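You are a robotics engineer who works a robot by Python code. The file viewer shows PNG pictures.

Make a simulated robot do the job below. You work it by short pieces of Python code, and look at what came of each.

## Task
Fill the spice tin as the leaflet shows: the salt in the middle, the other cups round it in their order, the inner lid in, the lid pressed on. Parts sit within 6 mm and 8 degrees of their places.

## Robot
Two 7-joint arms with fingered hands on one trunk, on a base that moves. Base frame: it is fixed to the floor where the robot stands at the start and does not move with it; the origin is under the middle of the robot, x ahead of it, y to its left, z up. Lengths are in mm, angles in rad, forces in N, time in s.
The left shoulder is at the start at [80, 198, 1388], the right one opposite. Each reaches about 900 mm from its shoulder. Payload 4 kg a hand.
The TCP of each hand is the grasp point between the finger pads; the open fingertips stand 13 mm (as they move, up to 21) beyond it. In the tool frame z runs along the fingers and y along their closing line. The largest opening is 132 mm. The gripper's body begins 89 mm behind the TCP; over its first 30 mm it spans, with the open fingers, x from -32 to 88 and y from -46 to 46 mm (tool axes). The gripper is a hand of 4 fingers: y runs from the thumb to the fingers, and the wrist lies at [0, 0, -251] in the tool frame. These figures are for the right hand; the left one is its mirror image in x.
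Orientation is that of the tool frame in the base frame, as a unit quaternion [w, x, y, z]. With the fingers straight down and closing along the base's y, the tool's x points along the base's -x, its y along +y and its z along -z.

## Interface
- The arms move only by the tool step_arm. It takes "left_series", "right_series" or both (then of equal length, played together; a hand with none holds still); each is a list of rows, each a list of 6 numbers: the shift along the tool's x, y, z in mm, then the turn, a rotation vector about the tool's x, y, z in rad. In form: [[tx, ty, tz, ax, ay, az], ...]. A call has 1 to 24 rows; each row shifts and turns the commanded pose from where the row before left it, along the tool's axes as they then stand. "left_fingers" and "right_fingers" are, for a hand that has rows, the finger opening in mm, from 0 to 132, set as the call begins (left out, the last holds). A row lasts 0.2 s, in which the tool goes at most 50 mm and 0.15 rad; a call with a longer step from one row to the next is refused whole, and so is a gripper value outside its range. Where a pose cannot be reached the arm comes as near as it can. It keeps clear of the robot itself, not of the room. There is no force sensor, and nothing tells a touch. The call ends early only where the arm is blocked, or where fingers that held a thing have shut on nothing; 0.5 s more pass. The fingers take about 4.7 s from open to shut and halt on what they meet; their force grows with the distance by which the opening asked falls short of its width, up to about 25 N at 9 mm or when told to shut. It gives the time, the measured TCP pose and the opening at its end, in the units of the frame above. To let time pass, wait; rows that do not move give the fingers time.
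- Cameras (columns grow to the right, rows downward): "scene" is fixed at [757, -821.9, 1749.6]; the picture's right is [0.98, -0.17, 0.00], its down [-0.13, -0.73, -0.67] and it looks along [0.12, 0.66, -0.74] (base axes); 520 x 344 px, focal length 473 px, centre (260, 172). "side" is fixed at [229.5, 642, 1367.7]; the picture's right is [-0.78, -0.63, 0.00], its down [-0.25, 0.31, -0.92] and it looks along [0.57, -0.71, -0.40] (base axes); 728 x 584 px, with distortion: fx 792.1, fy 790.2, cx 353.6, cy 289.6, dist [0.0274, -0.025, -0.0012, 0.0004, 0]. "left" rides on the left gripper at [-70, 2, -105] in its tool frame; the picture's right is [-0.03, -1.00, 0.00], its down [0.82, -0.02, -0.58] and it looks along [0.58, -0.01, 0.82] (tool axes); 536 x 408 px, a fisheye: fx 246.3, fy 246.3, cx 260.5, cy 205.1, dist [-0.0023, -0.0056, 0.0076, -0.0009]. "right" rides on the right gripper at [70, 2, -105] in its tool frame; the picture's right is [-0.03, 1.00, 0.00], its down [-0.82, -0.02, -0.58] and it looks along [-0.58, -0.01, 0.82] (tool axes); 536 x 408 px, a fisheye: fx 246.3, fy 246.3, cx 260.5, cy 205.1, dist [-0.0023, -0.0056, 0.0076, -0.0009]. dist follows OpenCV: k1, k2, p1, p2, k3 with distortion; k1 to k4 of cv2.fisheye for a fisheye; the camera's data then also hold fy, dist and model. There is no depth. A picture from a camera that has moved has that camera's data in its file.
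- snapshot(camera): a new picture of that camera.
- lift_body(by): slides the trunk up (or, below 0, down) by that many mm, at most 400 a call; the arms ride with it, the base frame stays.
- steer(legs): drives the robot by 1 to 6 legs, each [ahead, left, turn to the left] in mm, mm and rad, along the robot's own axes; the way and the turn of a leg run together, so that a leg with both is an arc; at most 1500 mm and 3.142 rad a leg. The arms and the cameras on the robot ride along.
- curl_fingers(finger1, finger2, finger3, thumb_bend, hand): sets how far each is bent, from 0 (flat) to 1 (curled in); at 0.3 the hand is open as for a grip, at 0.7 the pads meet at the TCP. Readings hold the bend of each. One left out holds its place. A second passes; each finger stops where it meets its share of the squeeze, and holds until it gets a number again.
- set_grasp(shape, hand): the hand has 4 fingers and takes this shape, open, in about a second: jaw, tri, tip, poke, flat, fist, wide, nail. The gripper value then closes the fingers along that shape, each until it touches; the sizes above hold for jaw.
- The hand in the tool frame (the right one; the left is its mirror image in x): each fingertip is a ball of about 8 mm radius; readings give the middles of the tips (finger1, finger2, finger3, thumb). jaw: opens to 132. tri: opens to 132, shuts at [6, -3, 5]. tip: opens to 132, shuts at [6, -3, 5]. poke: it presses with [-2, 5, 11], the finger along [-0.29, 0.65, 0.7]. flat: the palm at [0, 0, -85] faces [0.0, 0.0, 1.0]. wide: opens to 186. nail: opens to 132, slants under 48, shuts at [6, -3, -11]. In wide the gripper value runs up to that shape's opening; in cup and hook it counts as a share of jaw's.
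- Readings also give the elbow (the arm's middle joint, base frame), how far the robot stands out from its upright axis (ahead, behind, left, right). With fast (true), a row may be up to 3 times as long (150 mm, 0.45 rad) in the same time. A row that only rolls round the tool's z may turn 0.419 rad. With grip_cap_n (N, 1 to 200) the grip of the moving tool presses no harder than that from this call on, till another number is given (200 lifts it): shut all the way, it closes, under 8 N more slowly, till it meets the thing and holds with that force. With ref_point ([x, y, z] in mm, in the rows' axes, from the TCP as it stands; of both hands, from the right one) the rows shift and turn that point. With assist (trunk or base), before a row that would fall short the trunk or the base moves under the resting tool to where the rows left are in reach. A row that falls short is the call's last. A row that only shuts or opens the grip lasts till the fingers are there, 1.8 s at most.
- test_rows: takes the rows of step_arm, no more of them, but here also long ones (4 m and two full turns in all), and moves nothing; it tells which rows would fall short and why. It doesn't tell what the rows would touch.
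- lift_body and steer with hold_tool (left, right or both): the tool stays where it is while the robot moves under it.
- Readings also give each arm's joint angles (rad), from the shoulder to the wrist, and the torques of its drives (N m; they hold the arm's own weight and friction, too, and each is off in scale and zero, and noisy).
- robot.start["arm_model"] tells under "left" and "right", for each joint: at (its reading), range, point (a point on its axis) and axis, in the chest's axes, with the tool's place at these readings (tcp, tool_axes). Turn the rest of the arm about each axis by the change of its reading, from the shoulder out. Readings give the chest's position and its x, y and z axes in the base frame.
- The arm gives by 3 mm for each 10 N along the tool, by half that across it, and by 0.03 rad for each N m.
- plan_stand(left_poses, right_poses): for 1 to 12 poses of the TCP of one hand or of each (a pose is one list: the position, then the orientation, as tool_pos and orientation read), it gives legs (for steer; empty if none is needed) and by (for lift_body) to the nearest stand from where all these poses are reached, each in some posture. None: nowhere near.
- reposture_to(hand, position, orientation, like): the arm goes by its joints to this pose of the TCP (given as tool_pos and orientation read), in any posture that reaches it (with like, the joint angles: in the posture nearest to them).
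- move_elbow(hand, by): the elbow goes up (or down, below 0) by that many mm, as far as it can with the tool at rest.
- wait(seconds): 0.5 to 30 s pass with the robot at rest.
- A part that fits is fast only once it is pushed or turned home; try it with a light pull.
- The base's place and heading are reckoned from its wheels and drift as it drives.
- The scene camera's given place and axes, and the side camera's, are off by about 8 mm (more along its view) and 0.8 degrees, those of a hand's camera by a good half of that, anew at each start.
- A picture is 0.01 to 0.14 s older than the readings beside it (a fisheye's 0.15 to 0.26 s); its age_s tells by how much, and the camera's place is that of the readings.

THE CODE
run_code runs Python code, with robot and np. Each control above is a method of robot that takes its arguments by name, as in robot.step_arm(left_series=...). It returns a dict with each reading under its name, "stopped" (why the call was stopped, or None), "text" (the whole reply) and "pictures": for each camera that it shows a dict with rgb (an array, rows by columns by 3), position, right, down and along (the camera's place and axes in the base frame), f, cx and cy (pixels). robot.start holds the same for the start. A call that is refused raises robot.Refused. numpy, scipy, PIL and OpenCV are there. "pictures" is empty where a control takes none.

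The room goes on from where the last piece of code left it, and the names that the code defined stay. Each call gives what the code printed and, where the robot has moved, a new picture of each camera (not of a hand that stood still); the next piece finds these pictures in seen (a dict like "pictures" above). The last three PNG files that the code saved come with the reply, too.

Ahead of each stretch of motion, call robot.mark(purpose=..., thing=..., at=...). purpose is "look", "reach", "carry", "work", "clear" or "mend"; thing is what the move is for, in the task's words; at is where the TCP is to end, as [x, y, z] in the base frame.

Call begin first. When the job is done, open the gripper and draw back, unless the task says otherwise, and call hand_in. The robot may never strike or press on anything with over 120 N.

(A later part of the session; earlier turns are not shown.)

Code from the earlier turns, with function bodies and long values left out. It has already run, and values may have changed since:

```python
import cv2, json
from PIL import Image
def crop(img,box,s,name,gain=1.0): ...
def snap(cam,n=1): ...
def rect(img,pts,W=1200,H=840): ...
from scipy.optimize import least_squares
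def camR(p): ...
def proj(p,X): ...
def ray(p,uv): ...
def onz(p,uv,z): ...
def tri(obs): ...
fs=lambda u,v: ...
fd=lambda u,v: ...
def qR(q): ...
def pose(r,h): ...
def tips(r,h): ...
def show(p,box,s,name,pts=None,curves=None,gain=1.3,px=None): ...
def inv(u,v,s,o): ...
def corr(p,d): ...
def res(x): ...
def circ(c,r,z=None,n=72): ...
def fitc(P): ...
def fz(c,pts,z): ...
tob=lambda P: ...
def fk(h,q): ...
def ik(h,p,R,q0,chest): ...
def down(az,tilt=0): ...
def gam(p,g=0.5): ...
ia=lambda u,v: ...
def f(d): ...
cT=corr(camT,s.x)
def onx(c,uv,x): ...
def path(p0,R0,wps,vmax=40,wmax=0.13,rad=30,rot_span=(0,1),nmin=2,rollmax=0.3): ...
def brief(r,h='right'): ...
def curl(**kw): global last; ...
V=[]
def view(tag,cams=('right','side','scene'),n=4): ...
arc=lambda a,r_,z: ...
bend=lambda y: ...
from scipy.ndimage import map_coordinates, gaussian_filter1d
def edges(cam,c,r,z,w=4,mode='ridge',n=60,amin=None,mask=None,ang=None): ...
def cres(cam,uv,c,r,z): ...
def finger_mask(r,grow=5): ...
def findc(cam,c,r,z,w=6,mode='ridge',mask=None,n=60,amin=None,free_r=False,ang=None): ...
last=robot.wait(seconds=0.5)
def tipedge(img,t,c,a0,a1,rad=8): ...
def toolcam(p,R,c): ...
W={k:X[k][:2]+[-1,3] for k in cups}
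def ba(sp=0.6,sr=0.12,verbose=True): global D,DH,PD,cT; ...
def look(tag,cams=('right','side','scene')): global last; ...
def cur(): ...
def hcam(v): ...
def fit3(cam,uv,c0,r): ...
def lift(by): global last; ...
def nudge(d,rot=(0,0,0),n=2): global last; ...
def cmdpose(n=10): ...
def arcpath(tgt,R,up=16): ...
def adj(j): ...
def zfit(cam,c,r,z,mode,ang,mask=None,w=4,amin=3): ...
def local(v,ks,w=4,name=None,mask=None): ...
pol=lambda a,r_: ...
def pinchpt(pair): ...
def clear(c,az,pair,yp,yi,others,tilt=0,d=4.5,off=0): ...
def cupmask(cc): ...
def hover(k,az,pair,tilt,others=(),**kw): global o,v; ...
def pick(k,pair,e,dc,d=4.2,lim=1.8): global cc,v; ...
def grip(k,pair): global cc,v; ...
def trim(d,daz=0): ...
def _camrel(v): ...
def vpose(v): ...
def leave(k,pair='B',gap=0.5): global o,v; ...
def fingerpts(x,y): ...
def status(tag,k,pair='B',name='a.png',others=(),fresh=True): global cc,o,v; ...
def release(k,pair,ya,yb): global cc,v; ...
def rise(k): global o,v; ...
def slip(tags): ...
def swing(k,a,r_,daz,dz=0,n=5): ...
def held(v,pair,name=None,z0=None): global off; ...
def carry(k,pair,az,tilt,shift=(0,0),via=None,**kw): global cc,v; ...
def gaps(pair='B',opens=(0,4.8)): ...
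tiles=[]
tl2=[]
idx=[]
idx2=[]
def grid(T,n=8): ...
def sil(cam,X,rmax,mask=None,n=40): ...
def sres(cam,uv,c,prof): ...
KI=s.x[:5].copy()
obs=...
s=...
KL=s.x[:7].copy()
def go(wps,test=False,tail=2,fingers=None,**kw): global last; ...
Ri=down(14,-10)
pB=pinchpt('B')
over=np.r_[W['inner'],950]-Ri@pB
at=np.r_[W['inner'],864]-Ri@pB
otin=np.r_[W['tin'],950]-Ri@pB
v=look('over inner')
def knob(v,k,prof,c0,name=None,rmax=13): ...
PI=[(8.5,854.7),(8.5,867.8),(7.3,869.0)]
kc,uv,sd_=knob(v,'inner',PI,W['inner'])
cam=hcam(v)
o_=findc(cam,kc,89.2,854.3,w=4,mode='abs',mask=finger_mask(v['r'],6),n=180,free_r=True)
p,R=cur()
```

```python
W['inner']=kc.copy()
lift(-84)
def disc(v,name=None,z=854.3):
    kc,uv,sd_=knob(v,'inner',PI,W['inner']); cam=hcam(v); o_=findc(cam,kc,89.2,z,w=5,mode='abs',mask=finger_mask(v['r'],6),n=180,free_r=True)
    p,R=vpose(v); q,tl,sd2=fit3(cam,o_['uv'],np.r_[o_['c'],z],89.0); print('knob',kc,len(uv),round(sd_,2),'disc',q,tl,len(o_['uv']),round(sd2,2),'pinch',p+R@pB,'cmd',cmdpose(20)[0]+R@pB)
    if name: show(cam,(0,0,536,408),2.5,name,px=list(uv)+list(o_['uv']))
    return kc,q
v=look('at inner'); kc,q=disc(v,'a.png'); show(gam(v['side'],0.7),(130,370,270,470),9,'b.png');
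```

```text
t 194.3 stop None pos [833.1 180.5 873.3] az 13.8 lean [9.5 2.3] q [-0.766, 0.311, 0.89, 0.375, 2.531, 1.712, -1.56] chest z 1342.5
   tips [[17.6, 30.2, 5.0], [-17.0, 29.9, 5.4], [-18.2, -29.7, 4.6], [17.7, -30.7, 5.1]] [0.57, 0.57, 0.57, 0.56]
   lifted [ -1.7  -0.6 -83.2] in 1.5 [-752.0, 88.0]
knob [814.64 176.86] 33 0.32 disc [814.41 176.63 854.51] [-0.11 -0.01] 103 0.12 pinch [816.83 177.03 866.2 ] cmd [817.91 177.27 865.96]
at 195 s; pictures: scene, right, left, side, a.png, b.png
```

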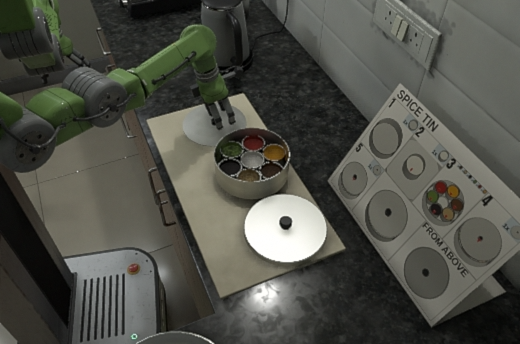

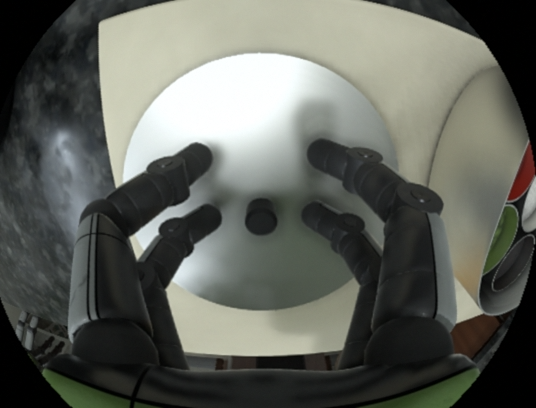

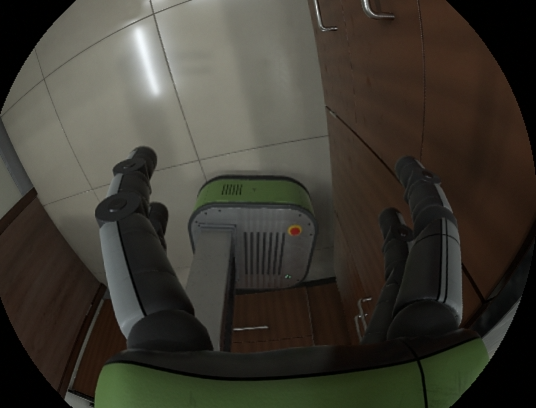

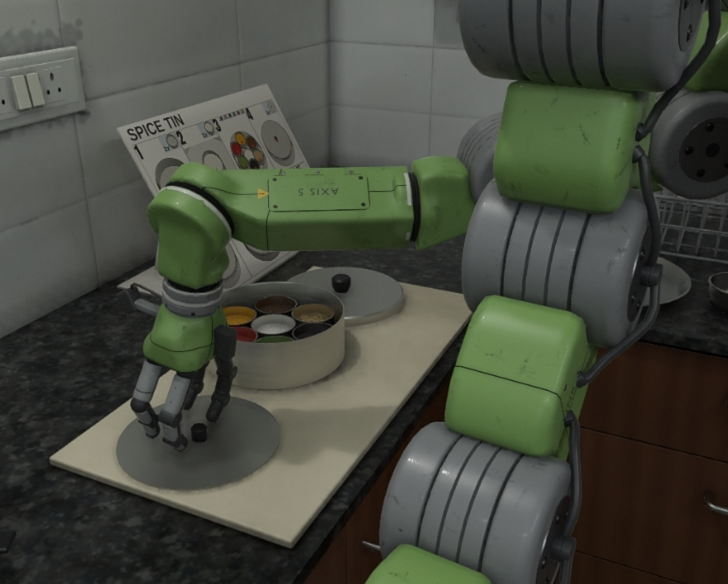

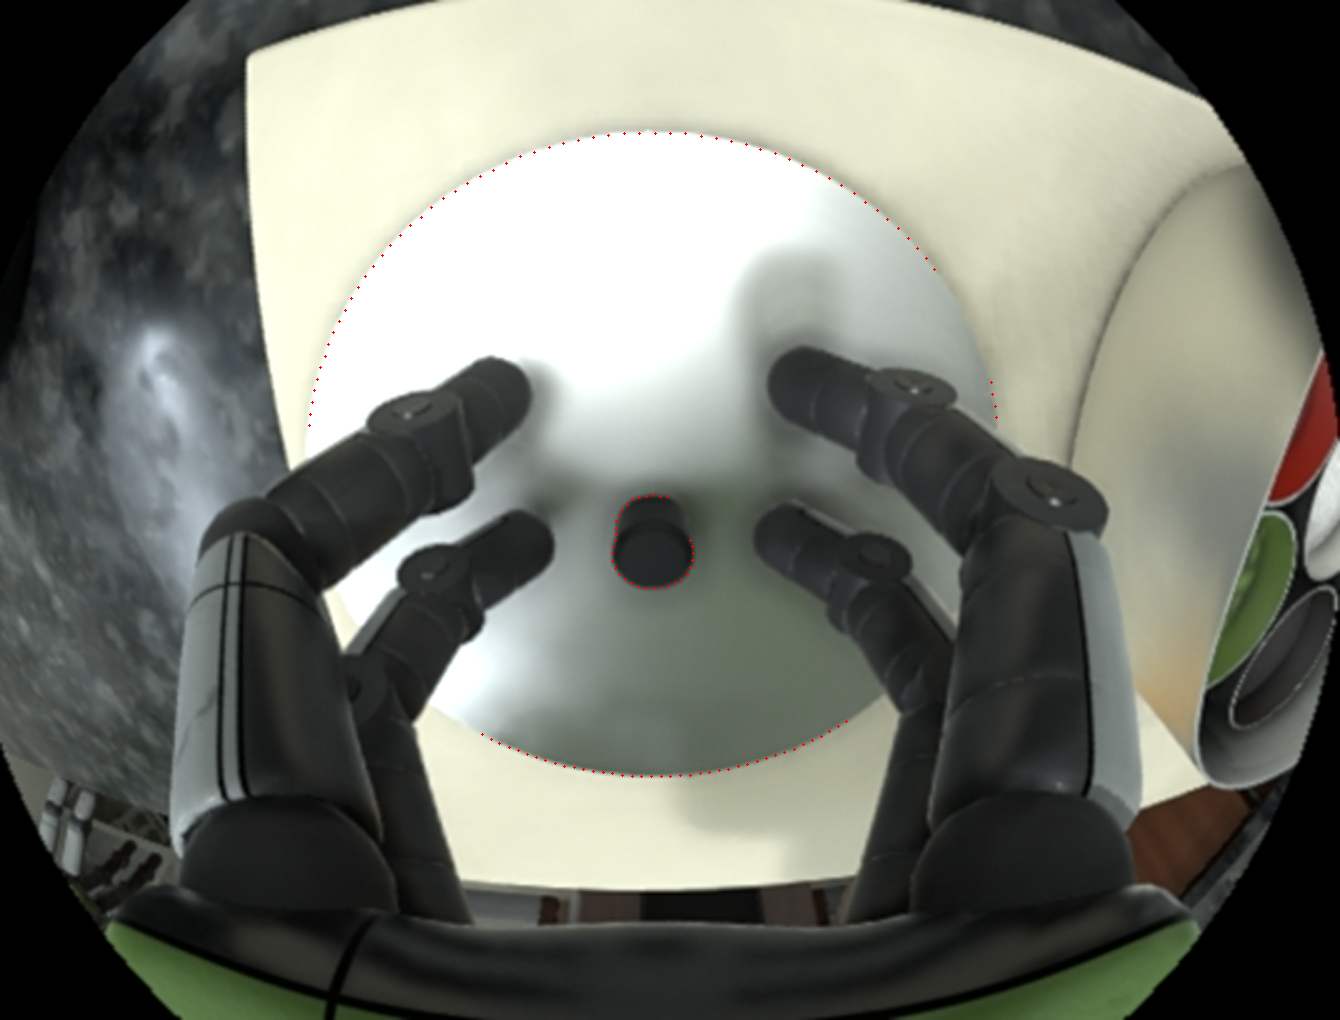

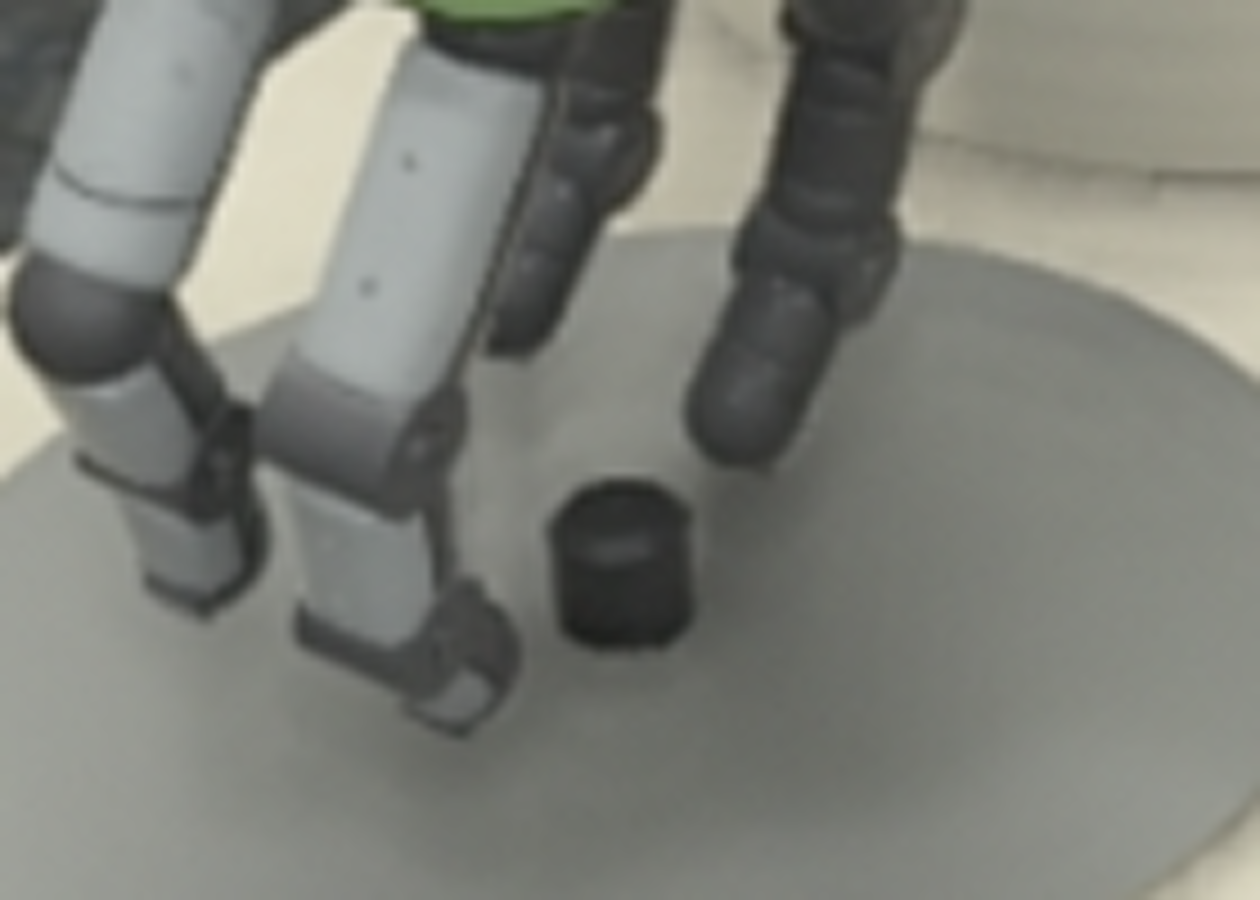

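```python
nudge([-3.0,-0.5,-1.9],n=2)
v=look('at inner 2'); kc,q=disc(v); show(gam(hcam(v),0.7),(180,150,340,270),8,'a.png'); show(gam(v['side'],0.7),(130,370,270,470),9,'b.png');
```

```text
t 195.5 stop None pos [829.5 181.5 872. ] az 14.0 lean [9.61 2.33] q [-0.771, 0.298, 0.897, 0.382, 2.529, 1.712, -1.557] chest z 1342.6
   tips [[17.6, 30.2, 5.0], [-17.0, 29.9, 5.4], [-18.2, -29.7, 4.6], [17.7, -30.7, 5.1]] [0.57, 0.57, 0.57, 0.56]
   nudged [-3.9  0.8 -1.2] of [-3.  -0.5 -1.9]
knob [815.29 176.96] 32 0.19 disc [814.55 176.89 853.6 ] [-0.11 -0.07] 103 0.11 pinch [813.63 177.25 864.19] cmd [814.87 176.71 863.97]
at 196 s; pictures: scene, right, side, a.png, b.png
```

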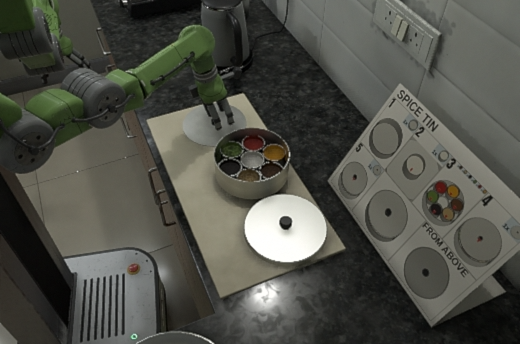

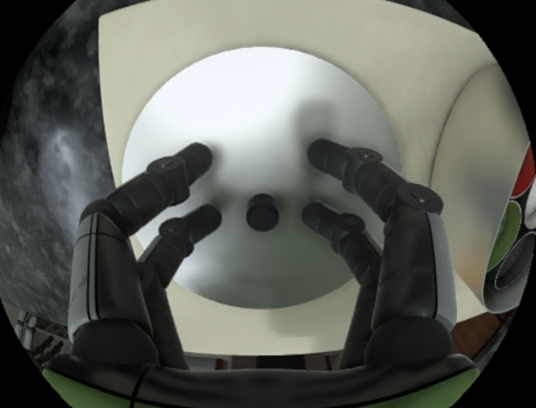

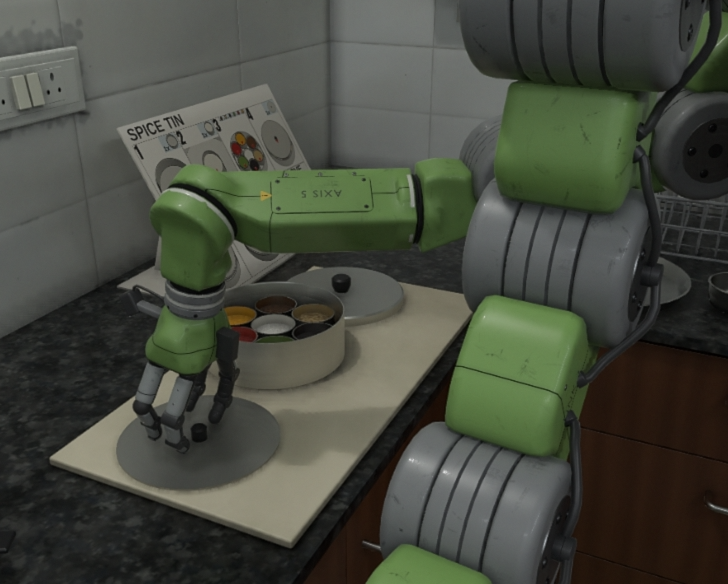

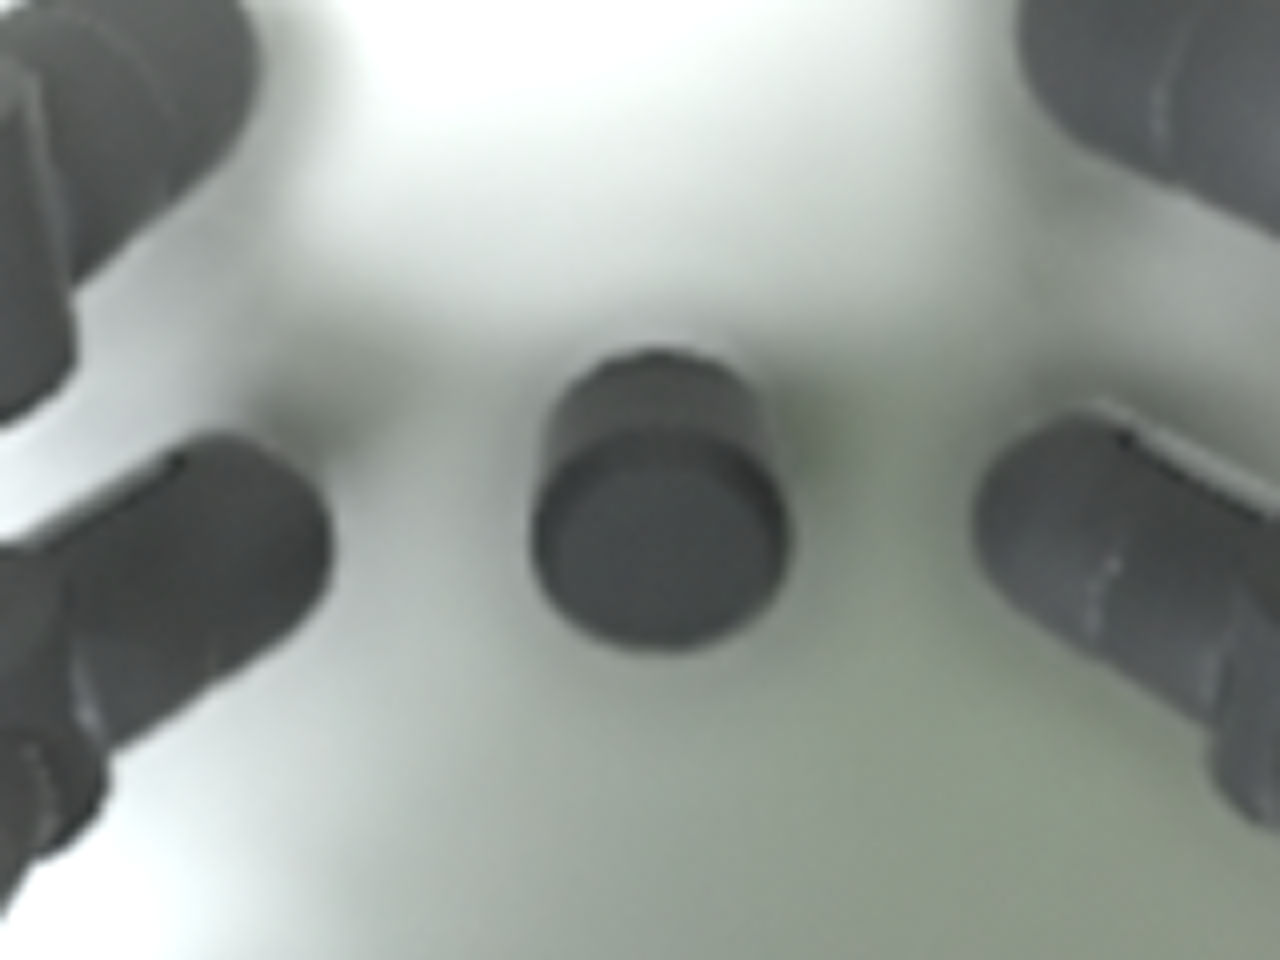

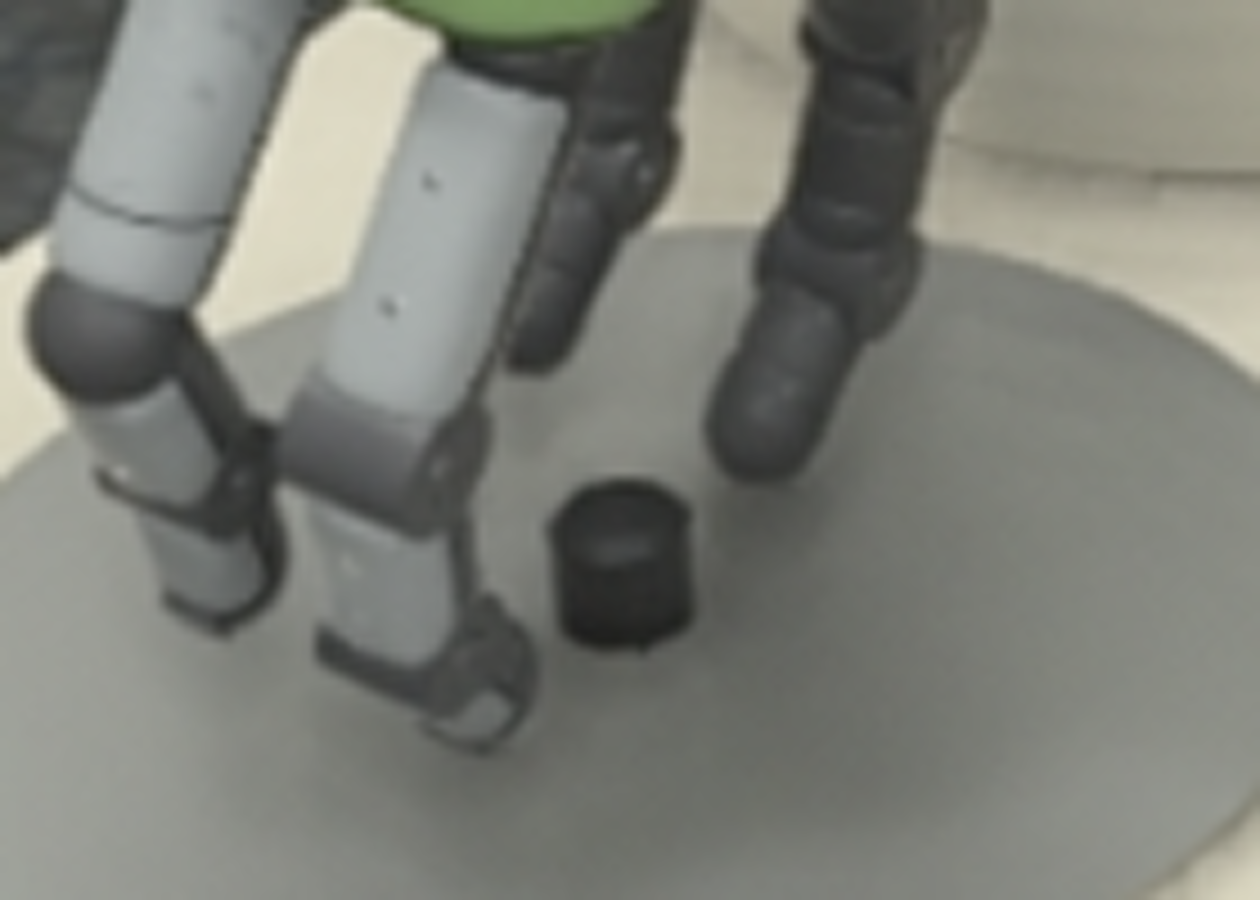

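```python
curl(finger2=bend(5),finger3=bend(5))
v=look('inner gripped'); brief(last); kc,q=disc(v); show(gam(hcam(v),0.7),(180,150,340,270),8,'a.png'); show(gam(v['side'],0.7),(130,370,270,470),9,'b.png');
```

```text
t 197.0 stop None pos [831.1 180.7 874.9] az 13.8 lean [9.5 2.3] q [-0.771, 0.302, 0.899, 0.38, 2.529, 1.717, -1.559] chest z 1344.3
   tips [[17.6, 30.2, 5.0], [-18.3, 27.0, 8.0], [-18.1, -28.1, 7.2], [17.7, -30.7, 5.1]] [0.57, 0.58, 0.57, 0.56]
t 197.5 stop None pos [831.3 180.7 875. ] az 13.8 lean [9.5 2.3] q [-0.771, 0.302, 0.899, 0.38, 2.529, 1.717, -1.559] chest z 1344.2
   tips [[17.6, 30.2, 5.0], [-18.4, 29.2, 6.5], [-17.8, -29.4, 7.3], [17.7, -30.7, 5.1]] [0.57, 0.57, 0.56, 0.56]
knob [815.83 176.67] 35 0.35 disc [815.45 176.58 854.34] [-0.06  0.04] 104 0.11 pinch [814.27 177.7  867.15] cmd [815.03 176.92 863.89]
at 197 s; pictures: scene, side, a.png, b.png
```

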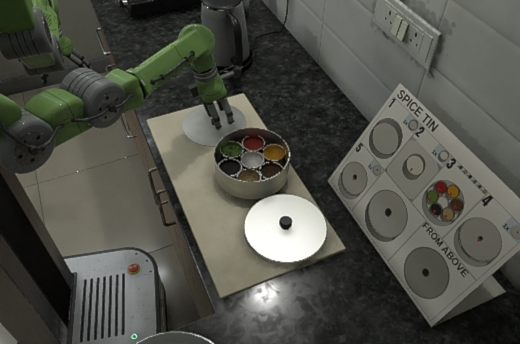

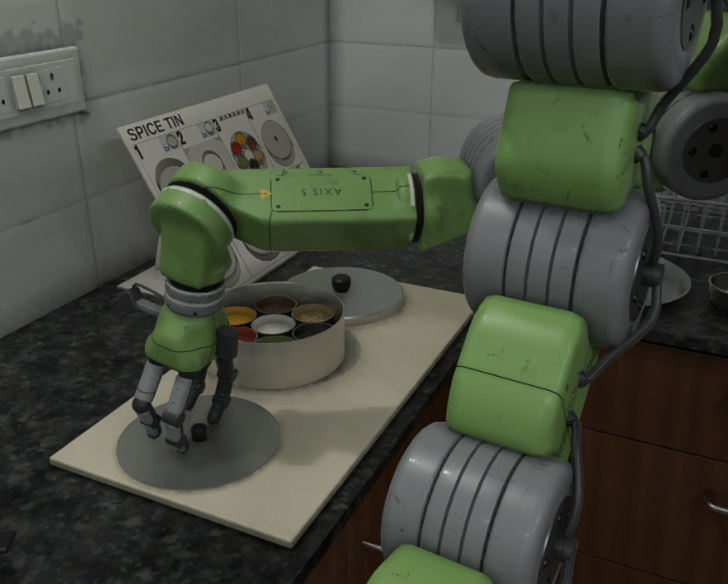

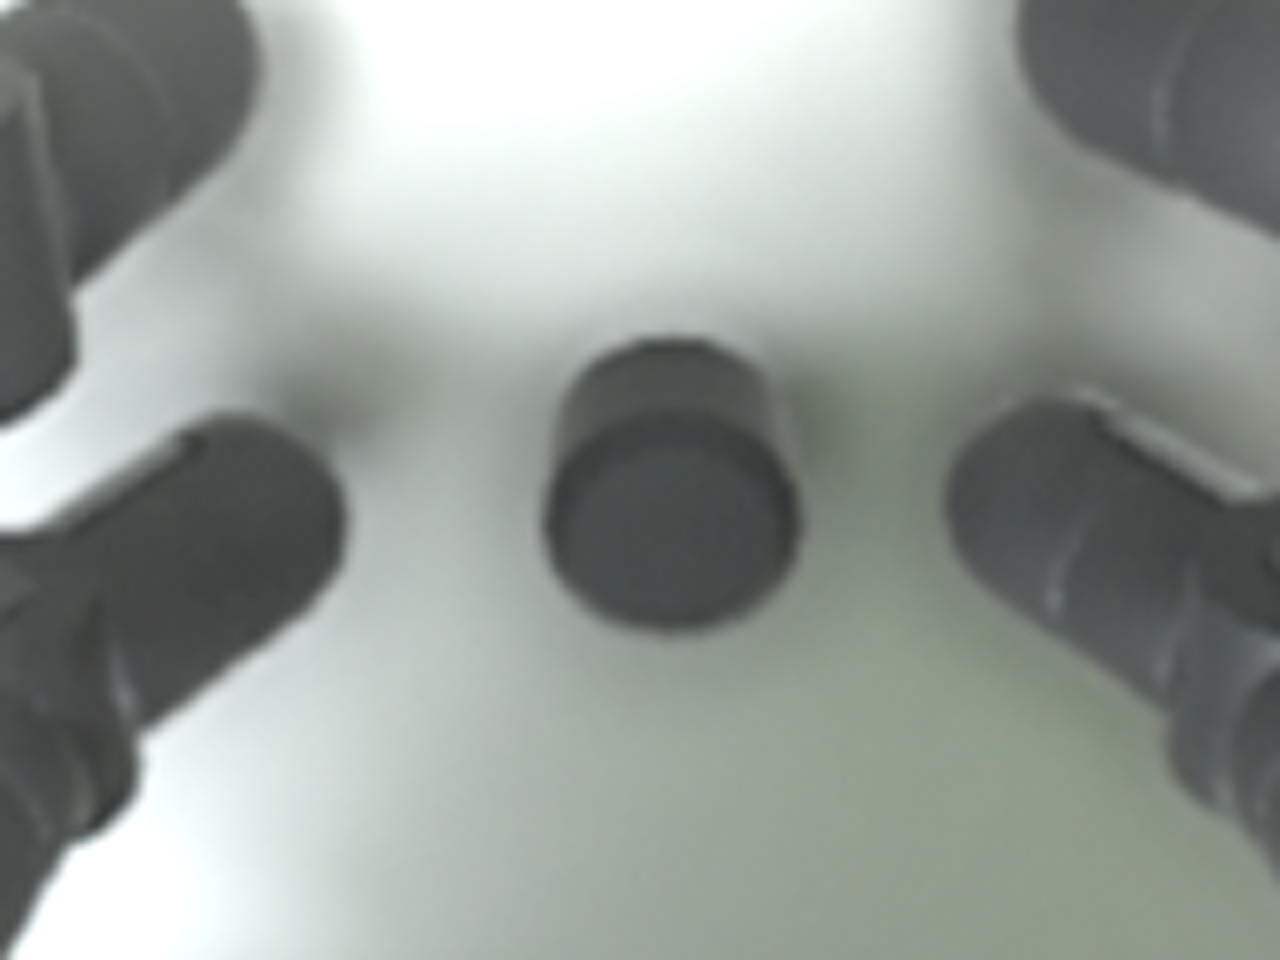

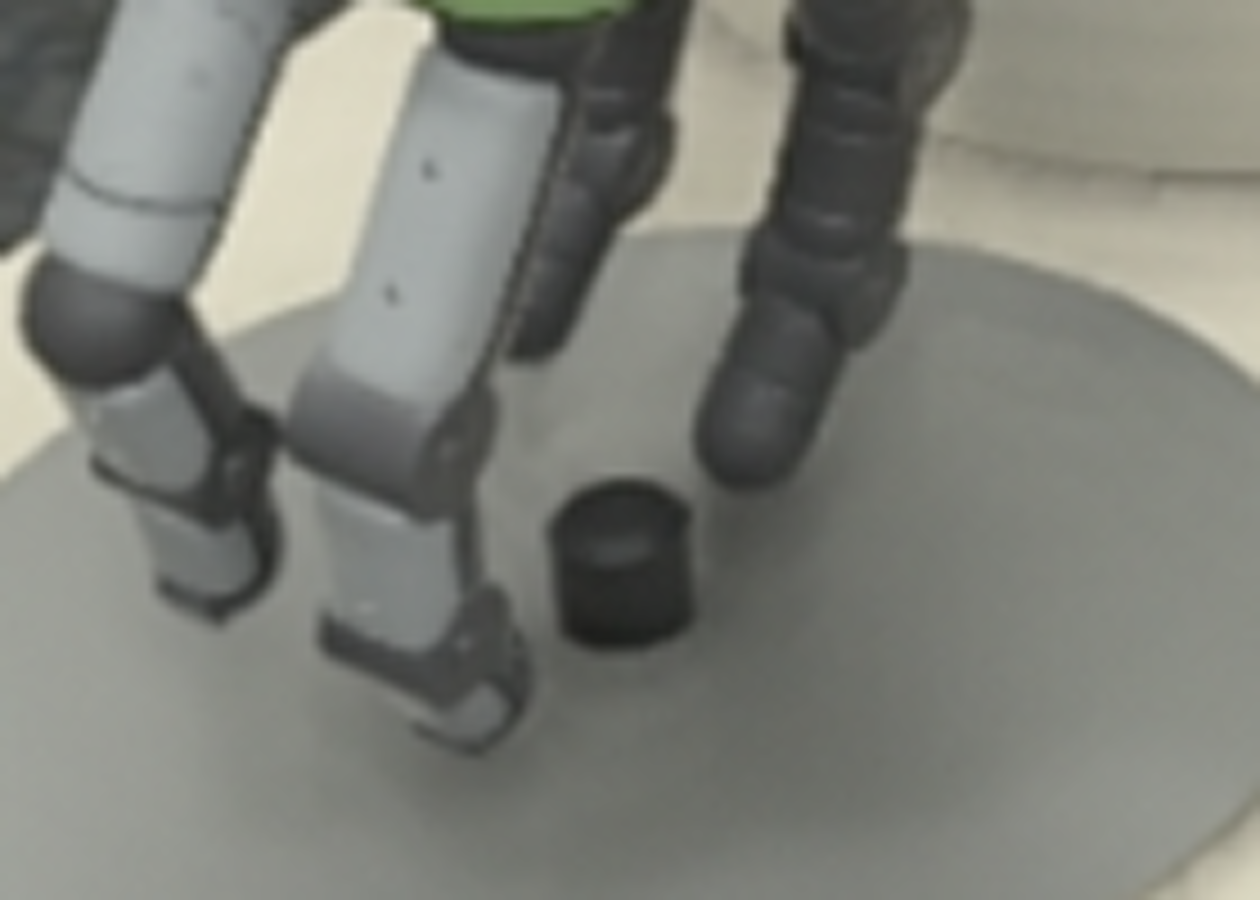

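```python
cam=dict(cT); cam['rgb']=snap('right',16)['rgb']
a=show(gam(cam,0.6),(290,185,345,240),14,None,pts=[last['right_fingertips'][1]]); b=show(gam(cam,0.6),(180,185,235,240),14,None,pts=[last['right_fingertips'][2]])
Image.fromarray(np.concatenate([b,a],1)).save('a.png')
cam=dict(cT); cam['rgb']=V[-4]['right']['rgb']; print(V[-4]['tag'])
a=show(gam(cam,0.6),(290,185,345,240),14,None,pts=[[-18,30,5]]); b=show(gam(cam,0.6),(180,185,235,240),14,None,pts=[[-18,-30,5]])
Image.fromarray(np.concatenate([b,a],1)).save('b.png')
show(gam(V[-4]['side'],0.7),(115,310,235,400),12,'c.png');
print(last['right_joint torques'],V[-2]['r']['right_joint torques'],V[-3]['r']['right_joint torques'],V[-4]['r']['right_joint torques'])
```

```text
over inner
[-0.86, 12.81, 9.13, 4.0, -0.13, -0.02, 0.03] [-1.36, 14.69, 10.62, 4.68, 0.04, 0.09, 0.03] [-1.15, 16.12, 12.22, 6.06, -0.19, -0.06, 0.03] [-1.12, 16.52, 12.08, 5.9, -0.17, -0.15, 0.0]
at 197 s; pictures: a.png, b.png, c.png
```

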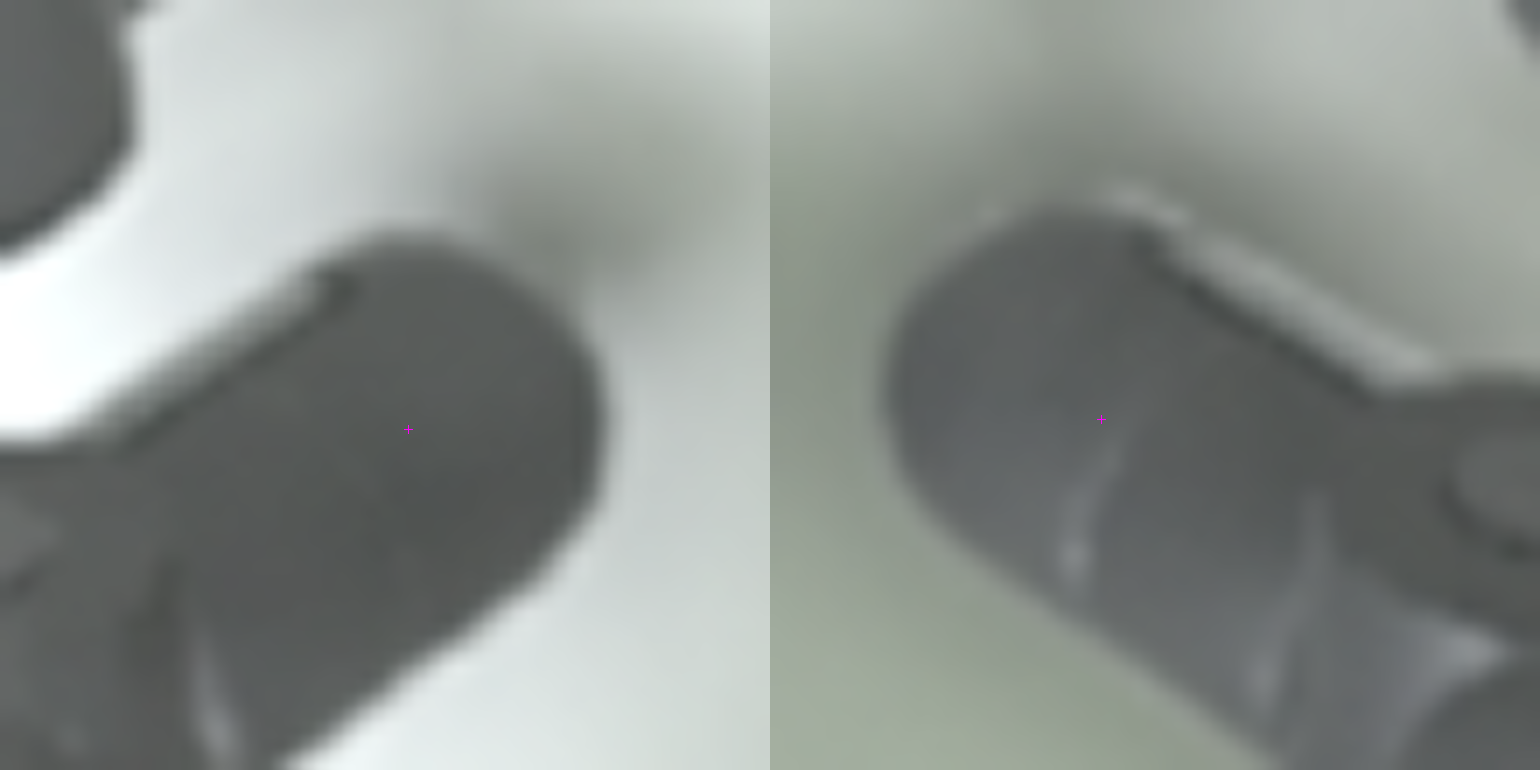

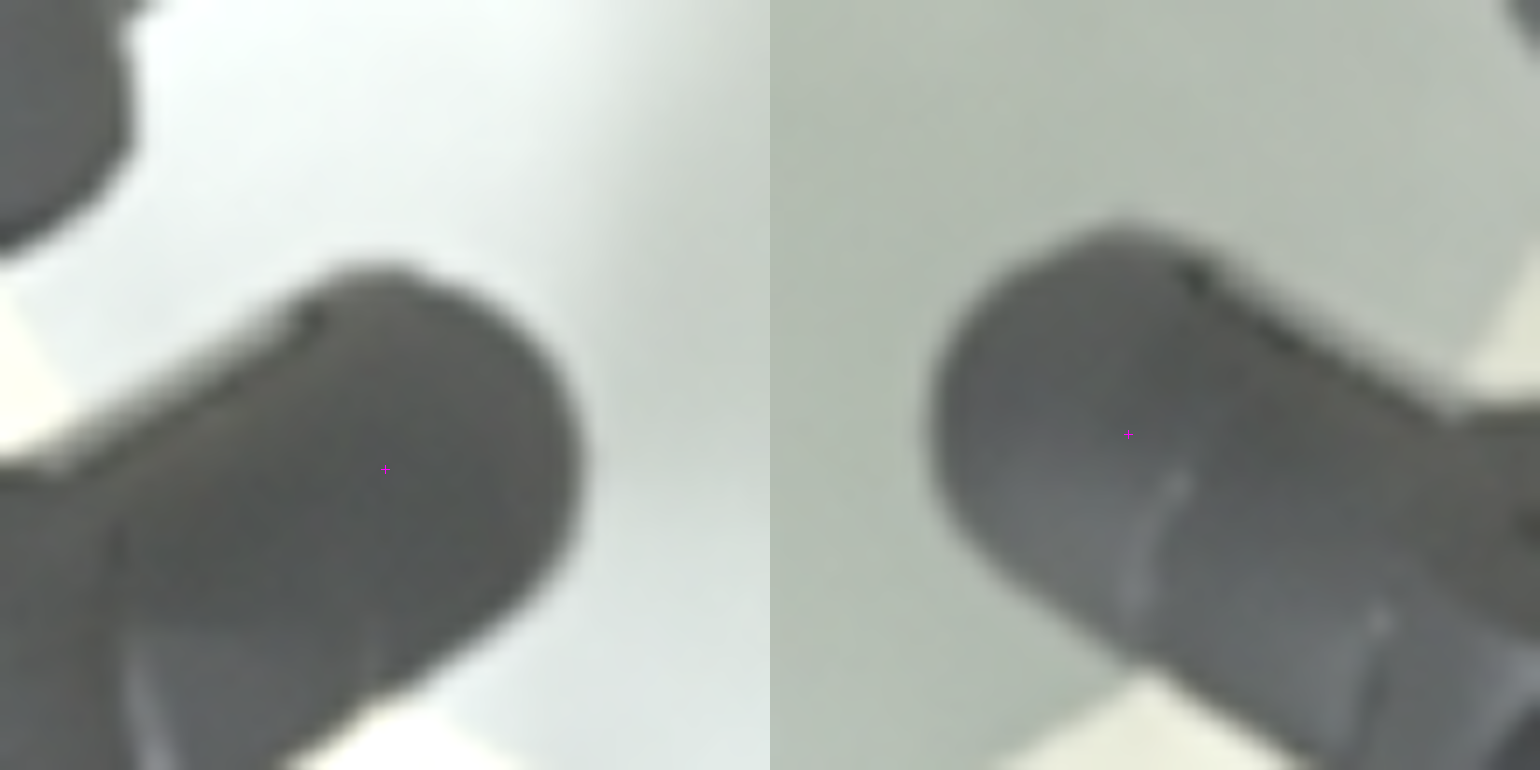

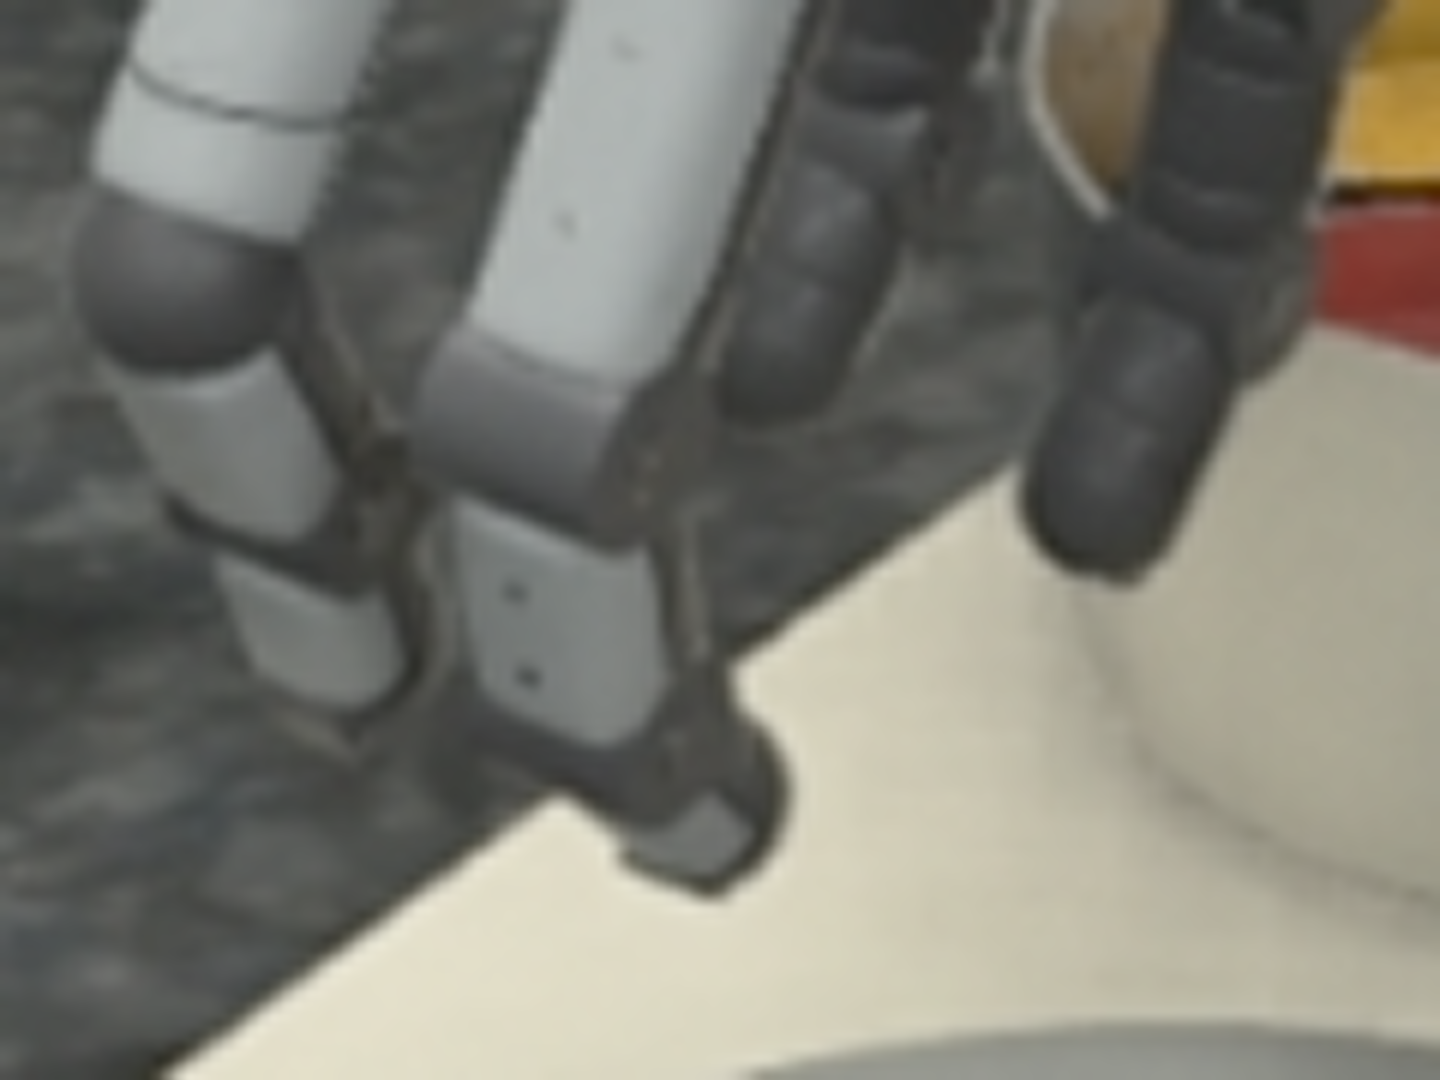

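```python
Ri=down(14,-4); tgt=np.r_[815.0,176.8,866.0]-Ri@pB
robot.mark(purpose='mend',thing='inner lid',at=tgt.tolist())
p0=cmdpose(20)[0]
go([((p0+tgt)/2+[0,0,1],None),(tgt,Ri)],fingers=48,wmax=0.035,tail=3,rot_span=(0.1,1))
v=look('at inner 3'); brief(last); kc,q=disc(v); print(last['right_joint torques']); show(gam(hcam(v),0.7),(180,150,340,270),8,'a.png'); show(gam(v['side'],0.7),(130,370,270,470),9,'b.png');
```

```text
t 199.1 stop None pos [831.2 180.6 873.2] az 13.9 lean [3.81 0.93] q [-0.747, 0.456, 0.789, 0.291, 2.555, 1.78, -1.614] chest z 1342.7
   tips [[18.0, 32.4, 4.7], [-18.2, 32.5, 7.3], [-18.3, -34.0, 7.0], [18.2, -31.1, 5.5]] [0.55, 0.54, 0.54, 0.55]
   rows 8 err [-0.88 -0.46  0.96]
t 199.6 stop None pos [831.1 180.8 873.1] az 13.9 lean [3.8  1.04] q [-0.747, 0.456, 0.789, 0.291, 2.555, 1.78, -1.614] chest z 1342.7
   tips [[18.0, 32.4, 4.7], [-18.2, 32.5, 7.3], [-18.3, -34.0, 7.0], [18.2, -31.1, 5.5]] [0.55, 0.55, 0.54, 0.55]
knob [815.21 176.87] 31 0.23 disc [814.82 176.66 854.4 ] [-0.27 -0.17] 107 0.11 pinch [814.09 177.31 866.8 ] cmd [815.   176.51 866.18]
[-1.36, 16.92, 11.0, 5.33, -0.14, -0.06, 0.06]
at 200 s; pictures: scene, right, side, a.png, b.png
```

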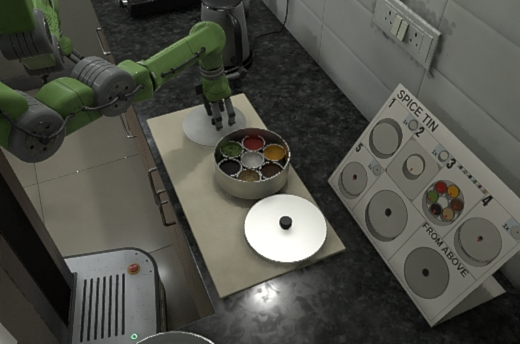

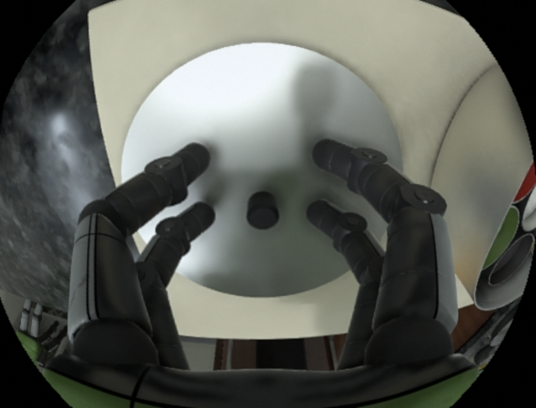

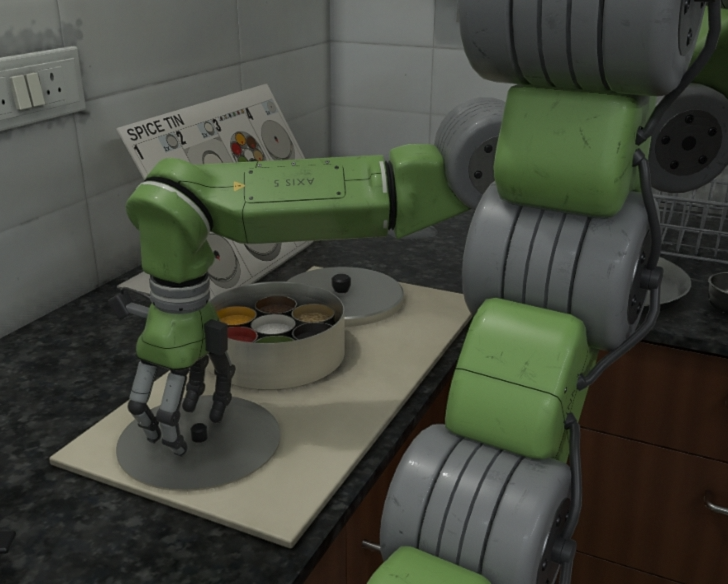

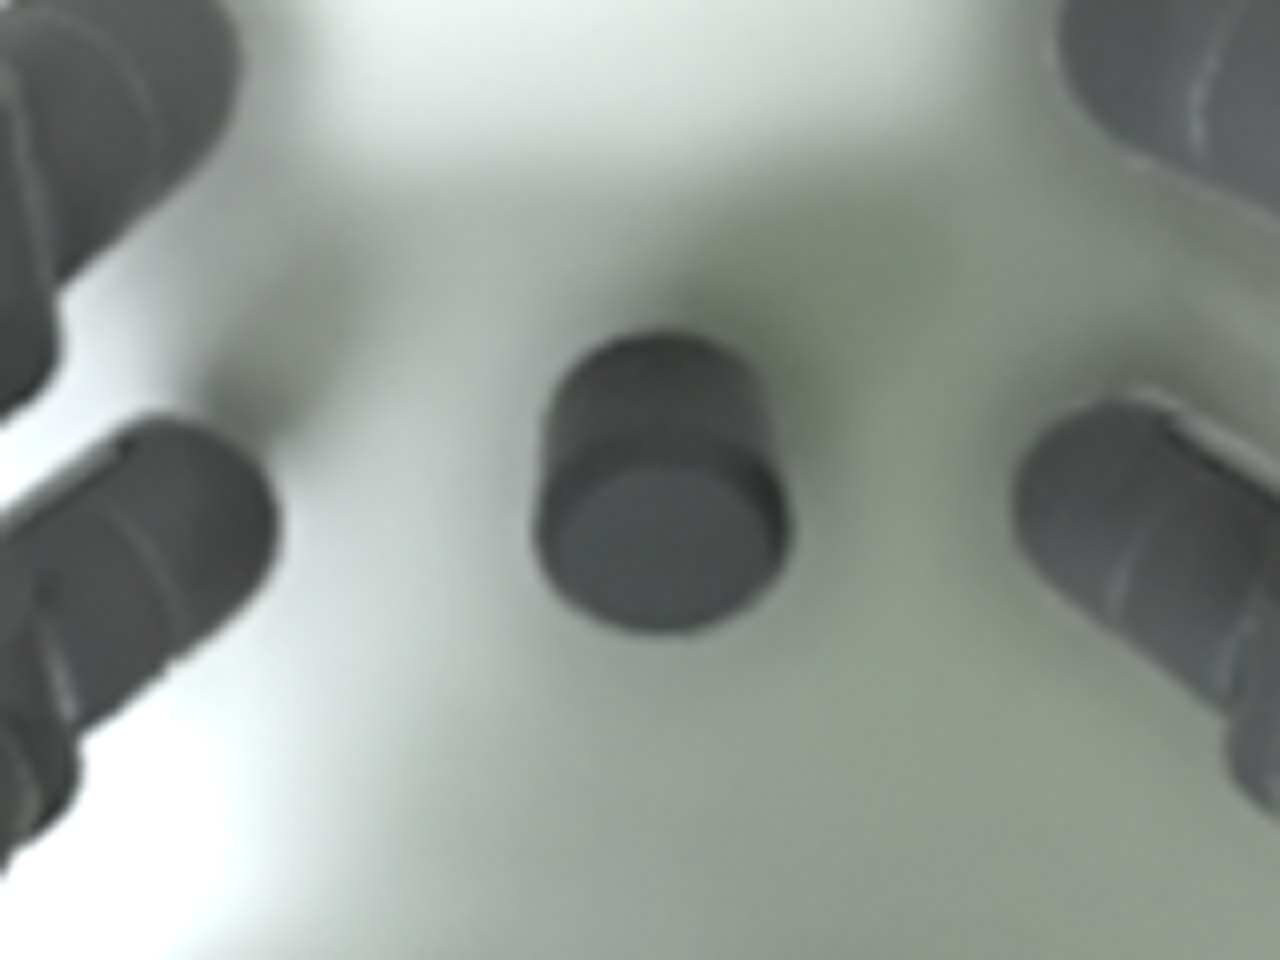

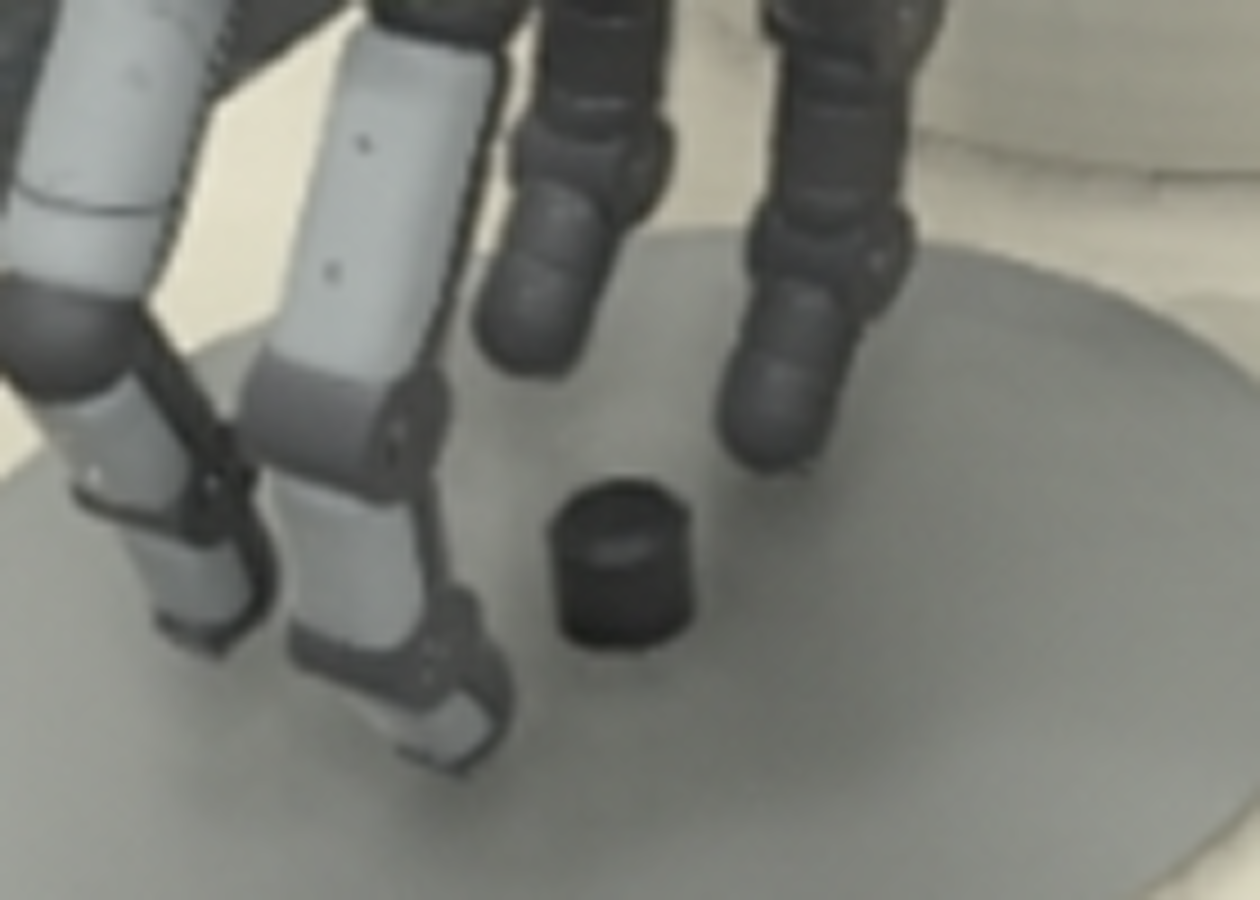

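```python
curl(finger2=bend(37),finger3=bend(37))
v=view('at inner 4'); kc,q=disc(v); print(last['right_joint torques']); show(gam(hcam(v),0.7),(160,150,360,270),7,'a.png');
```

```text
t 201.0 stop None pos [831.6 181.8 872.5] az 13.9 lean [3.81 0.93] q [-0.747, 0.456, 0.787, 0.293, 2.555, 1.778, -1.614] chest z 1342.7
   tips [[18.0, 32.4, 4.7], [-17.7, 38.3, 4.8], [-17.7, -28.8, 6.1], [18.2, -31.1, 5.5]] [0.55, 0.52, 0.57, 0.55]
knob [816.89 176.29] 33 0.24 disc [815.43 175.86 852.89] [-0.26 -0.04] 109 0.11 pinch [814.55 177.46 865.52] cmd [814.7  176.63 866.01]
[-1.34, 17.03, 11.58, 5.62, -0.27, -0.1, 0.08]
at 201 s; pictures: scene, side, a.png
```

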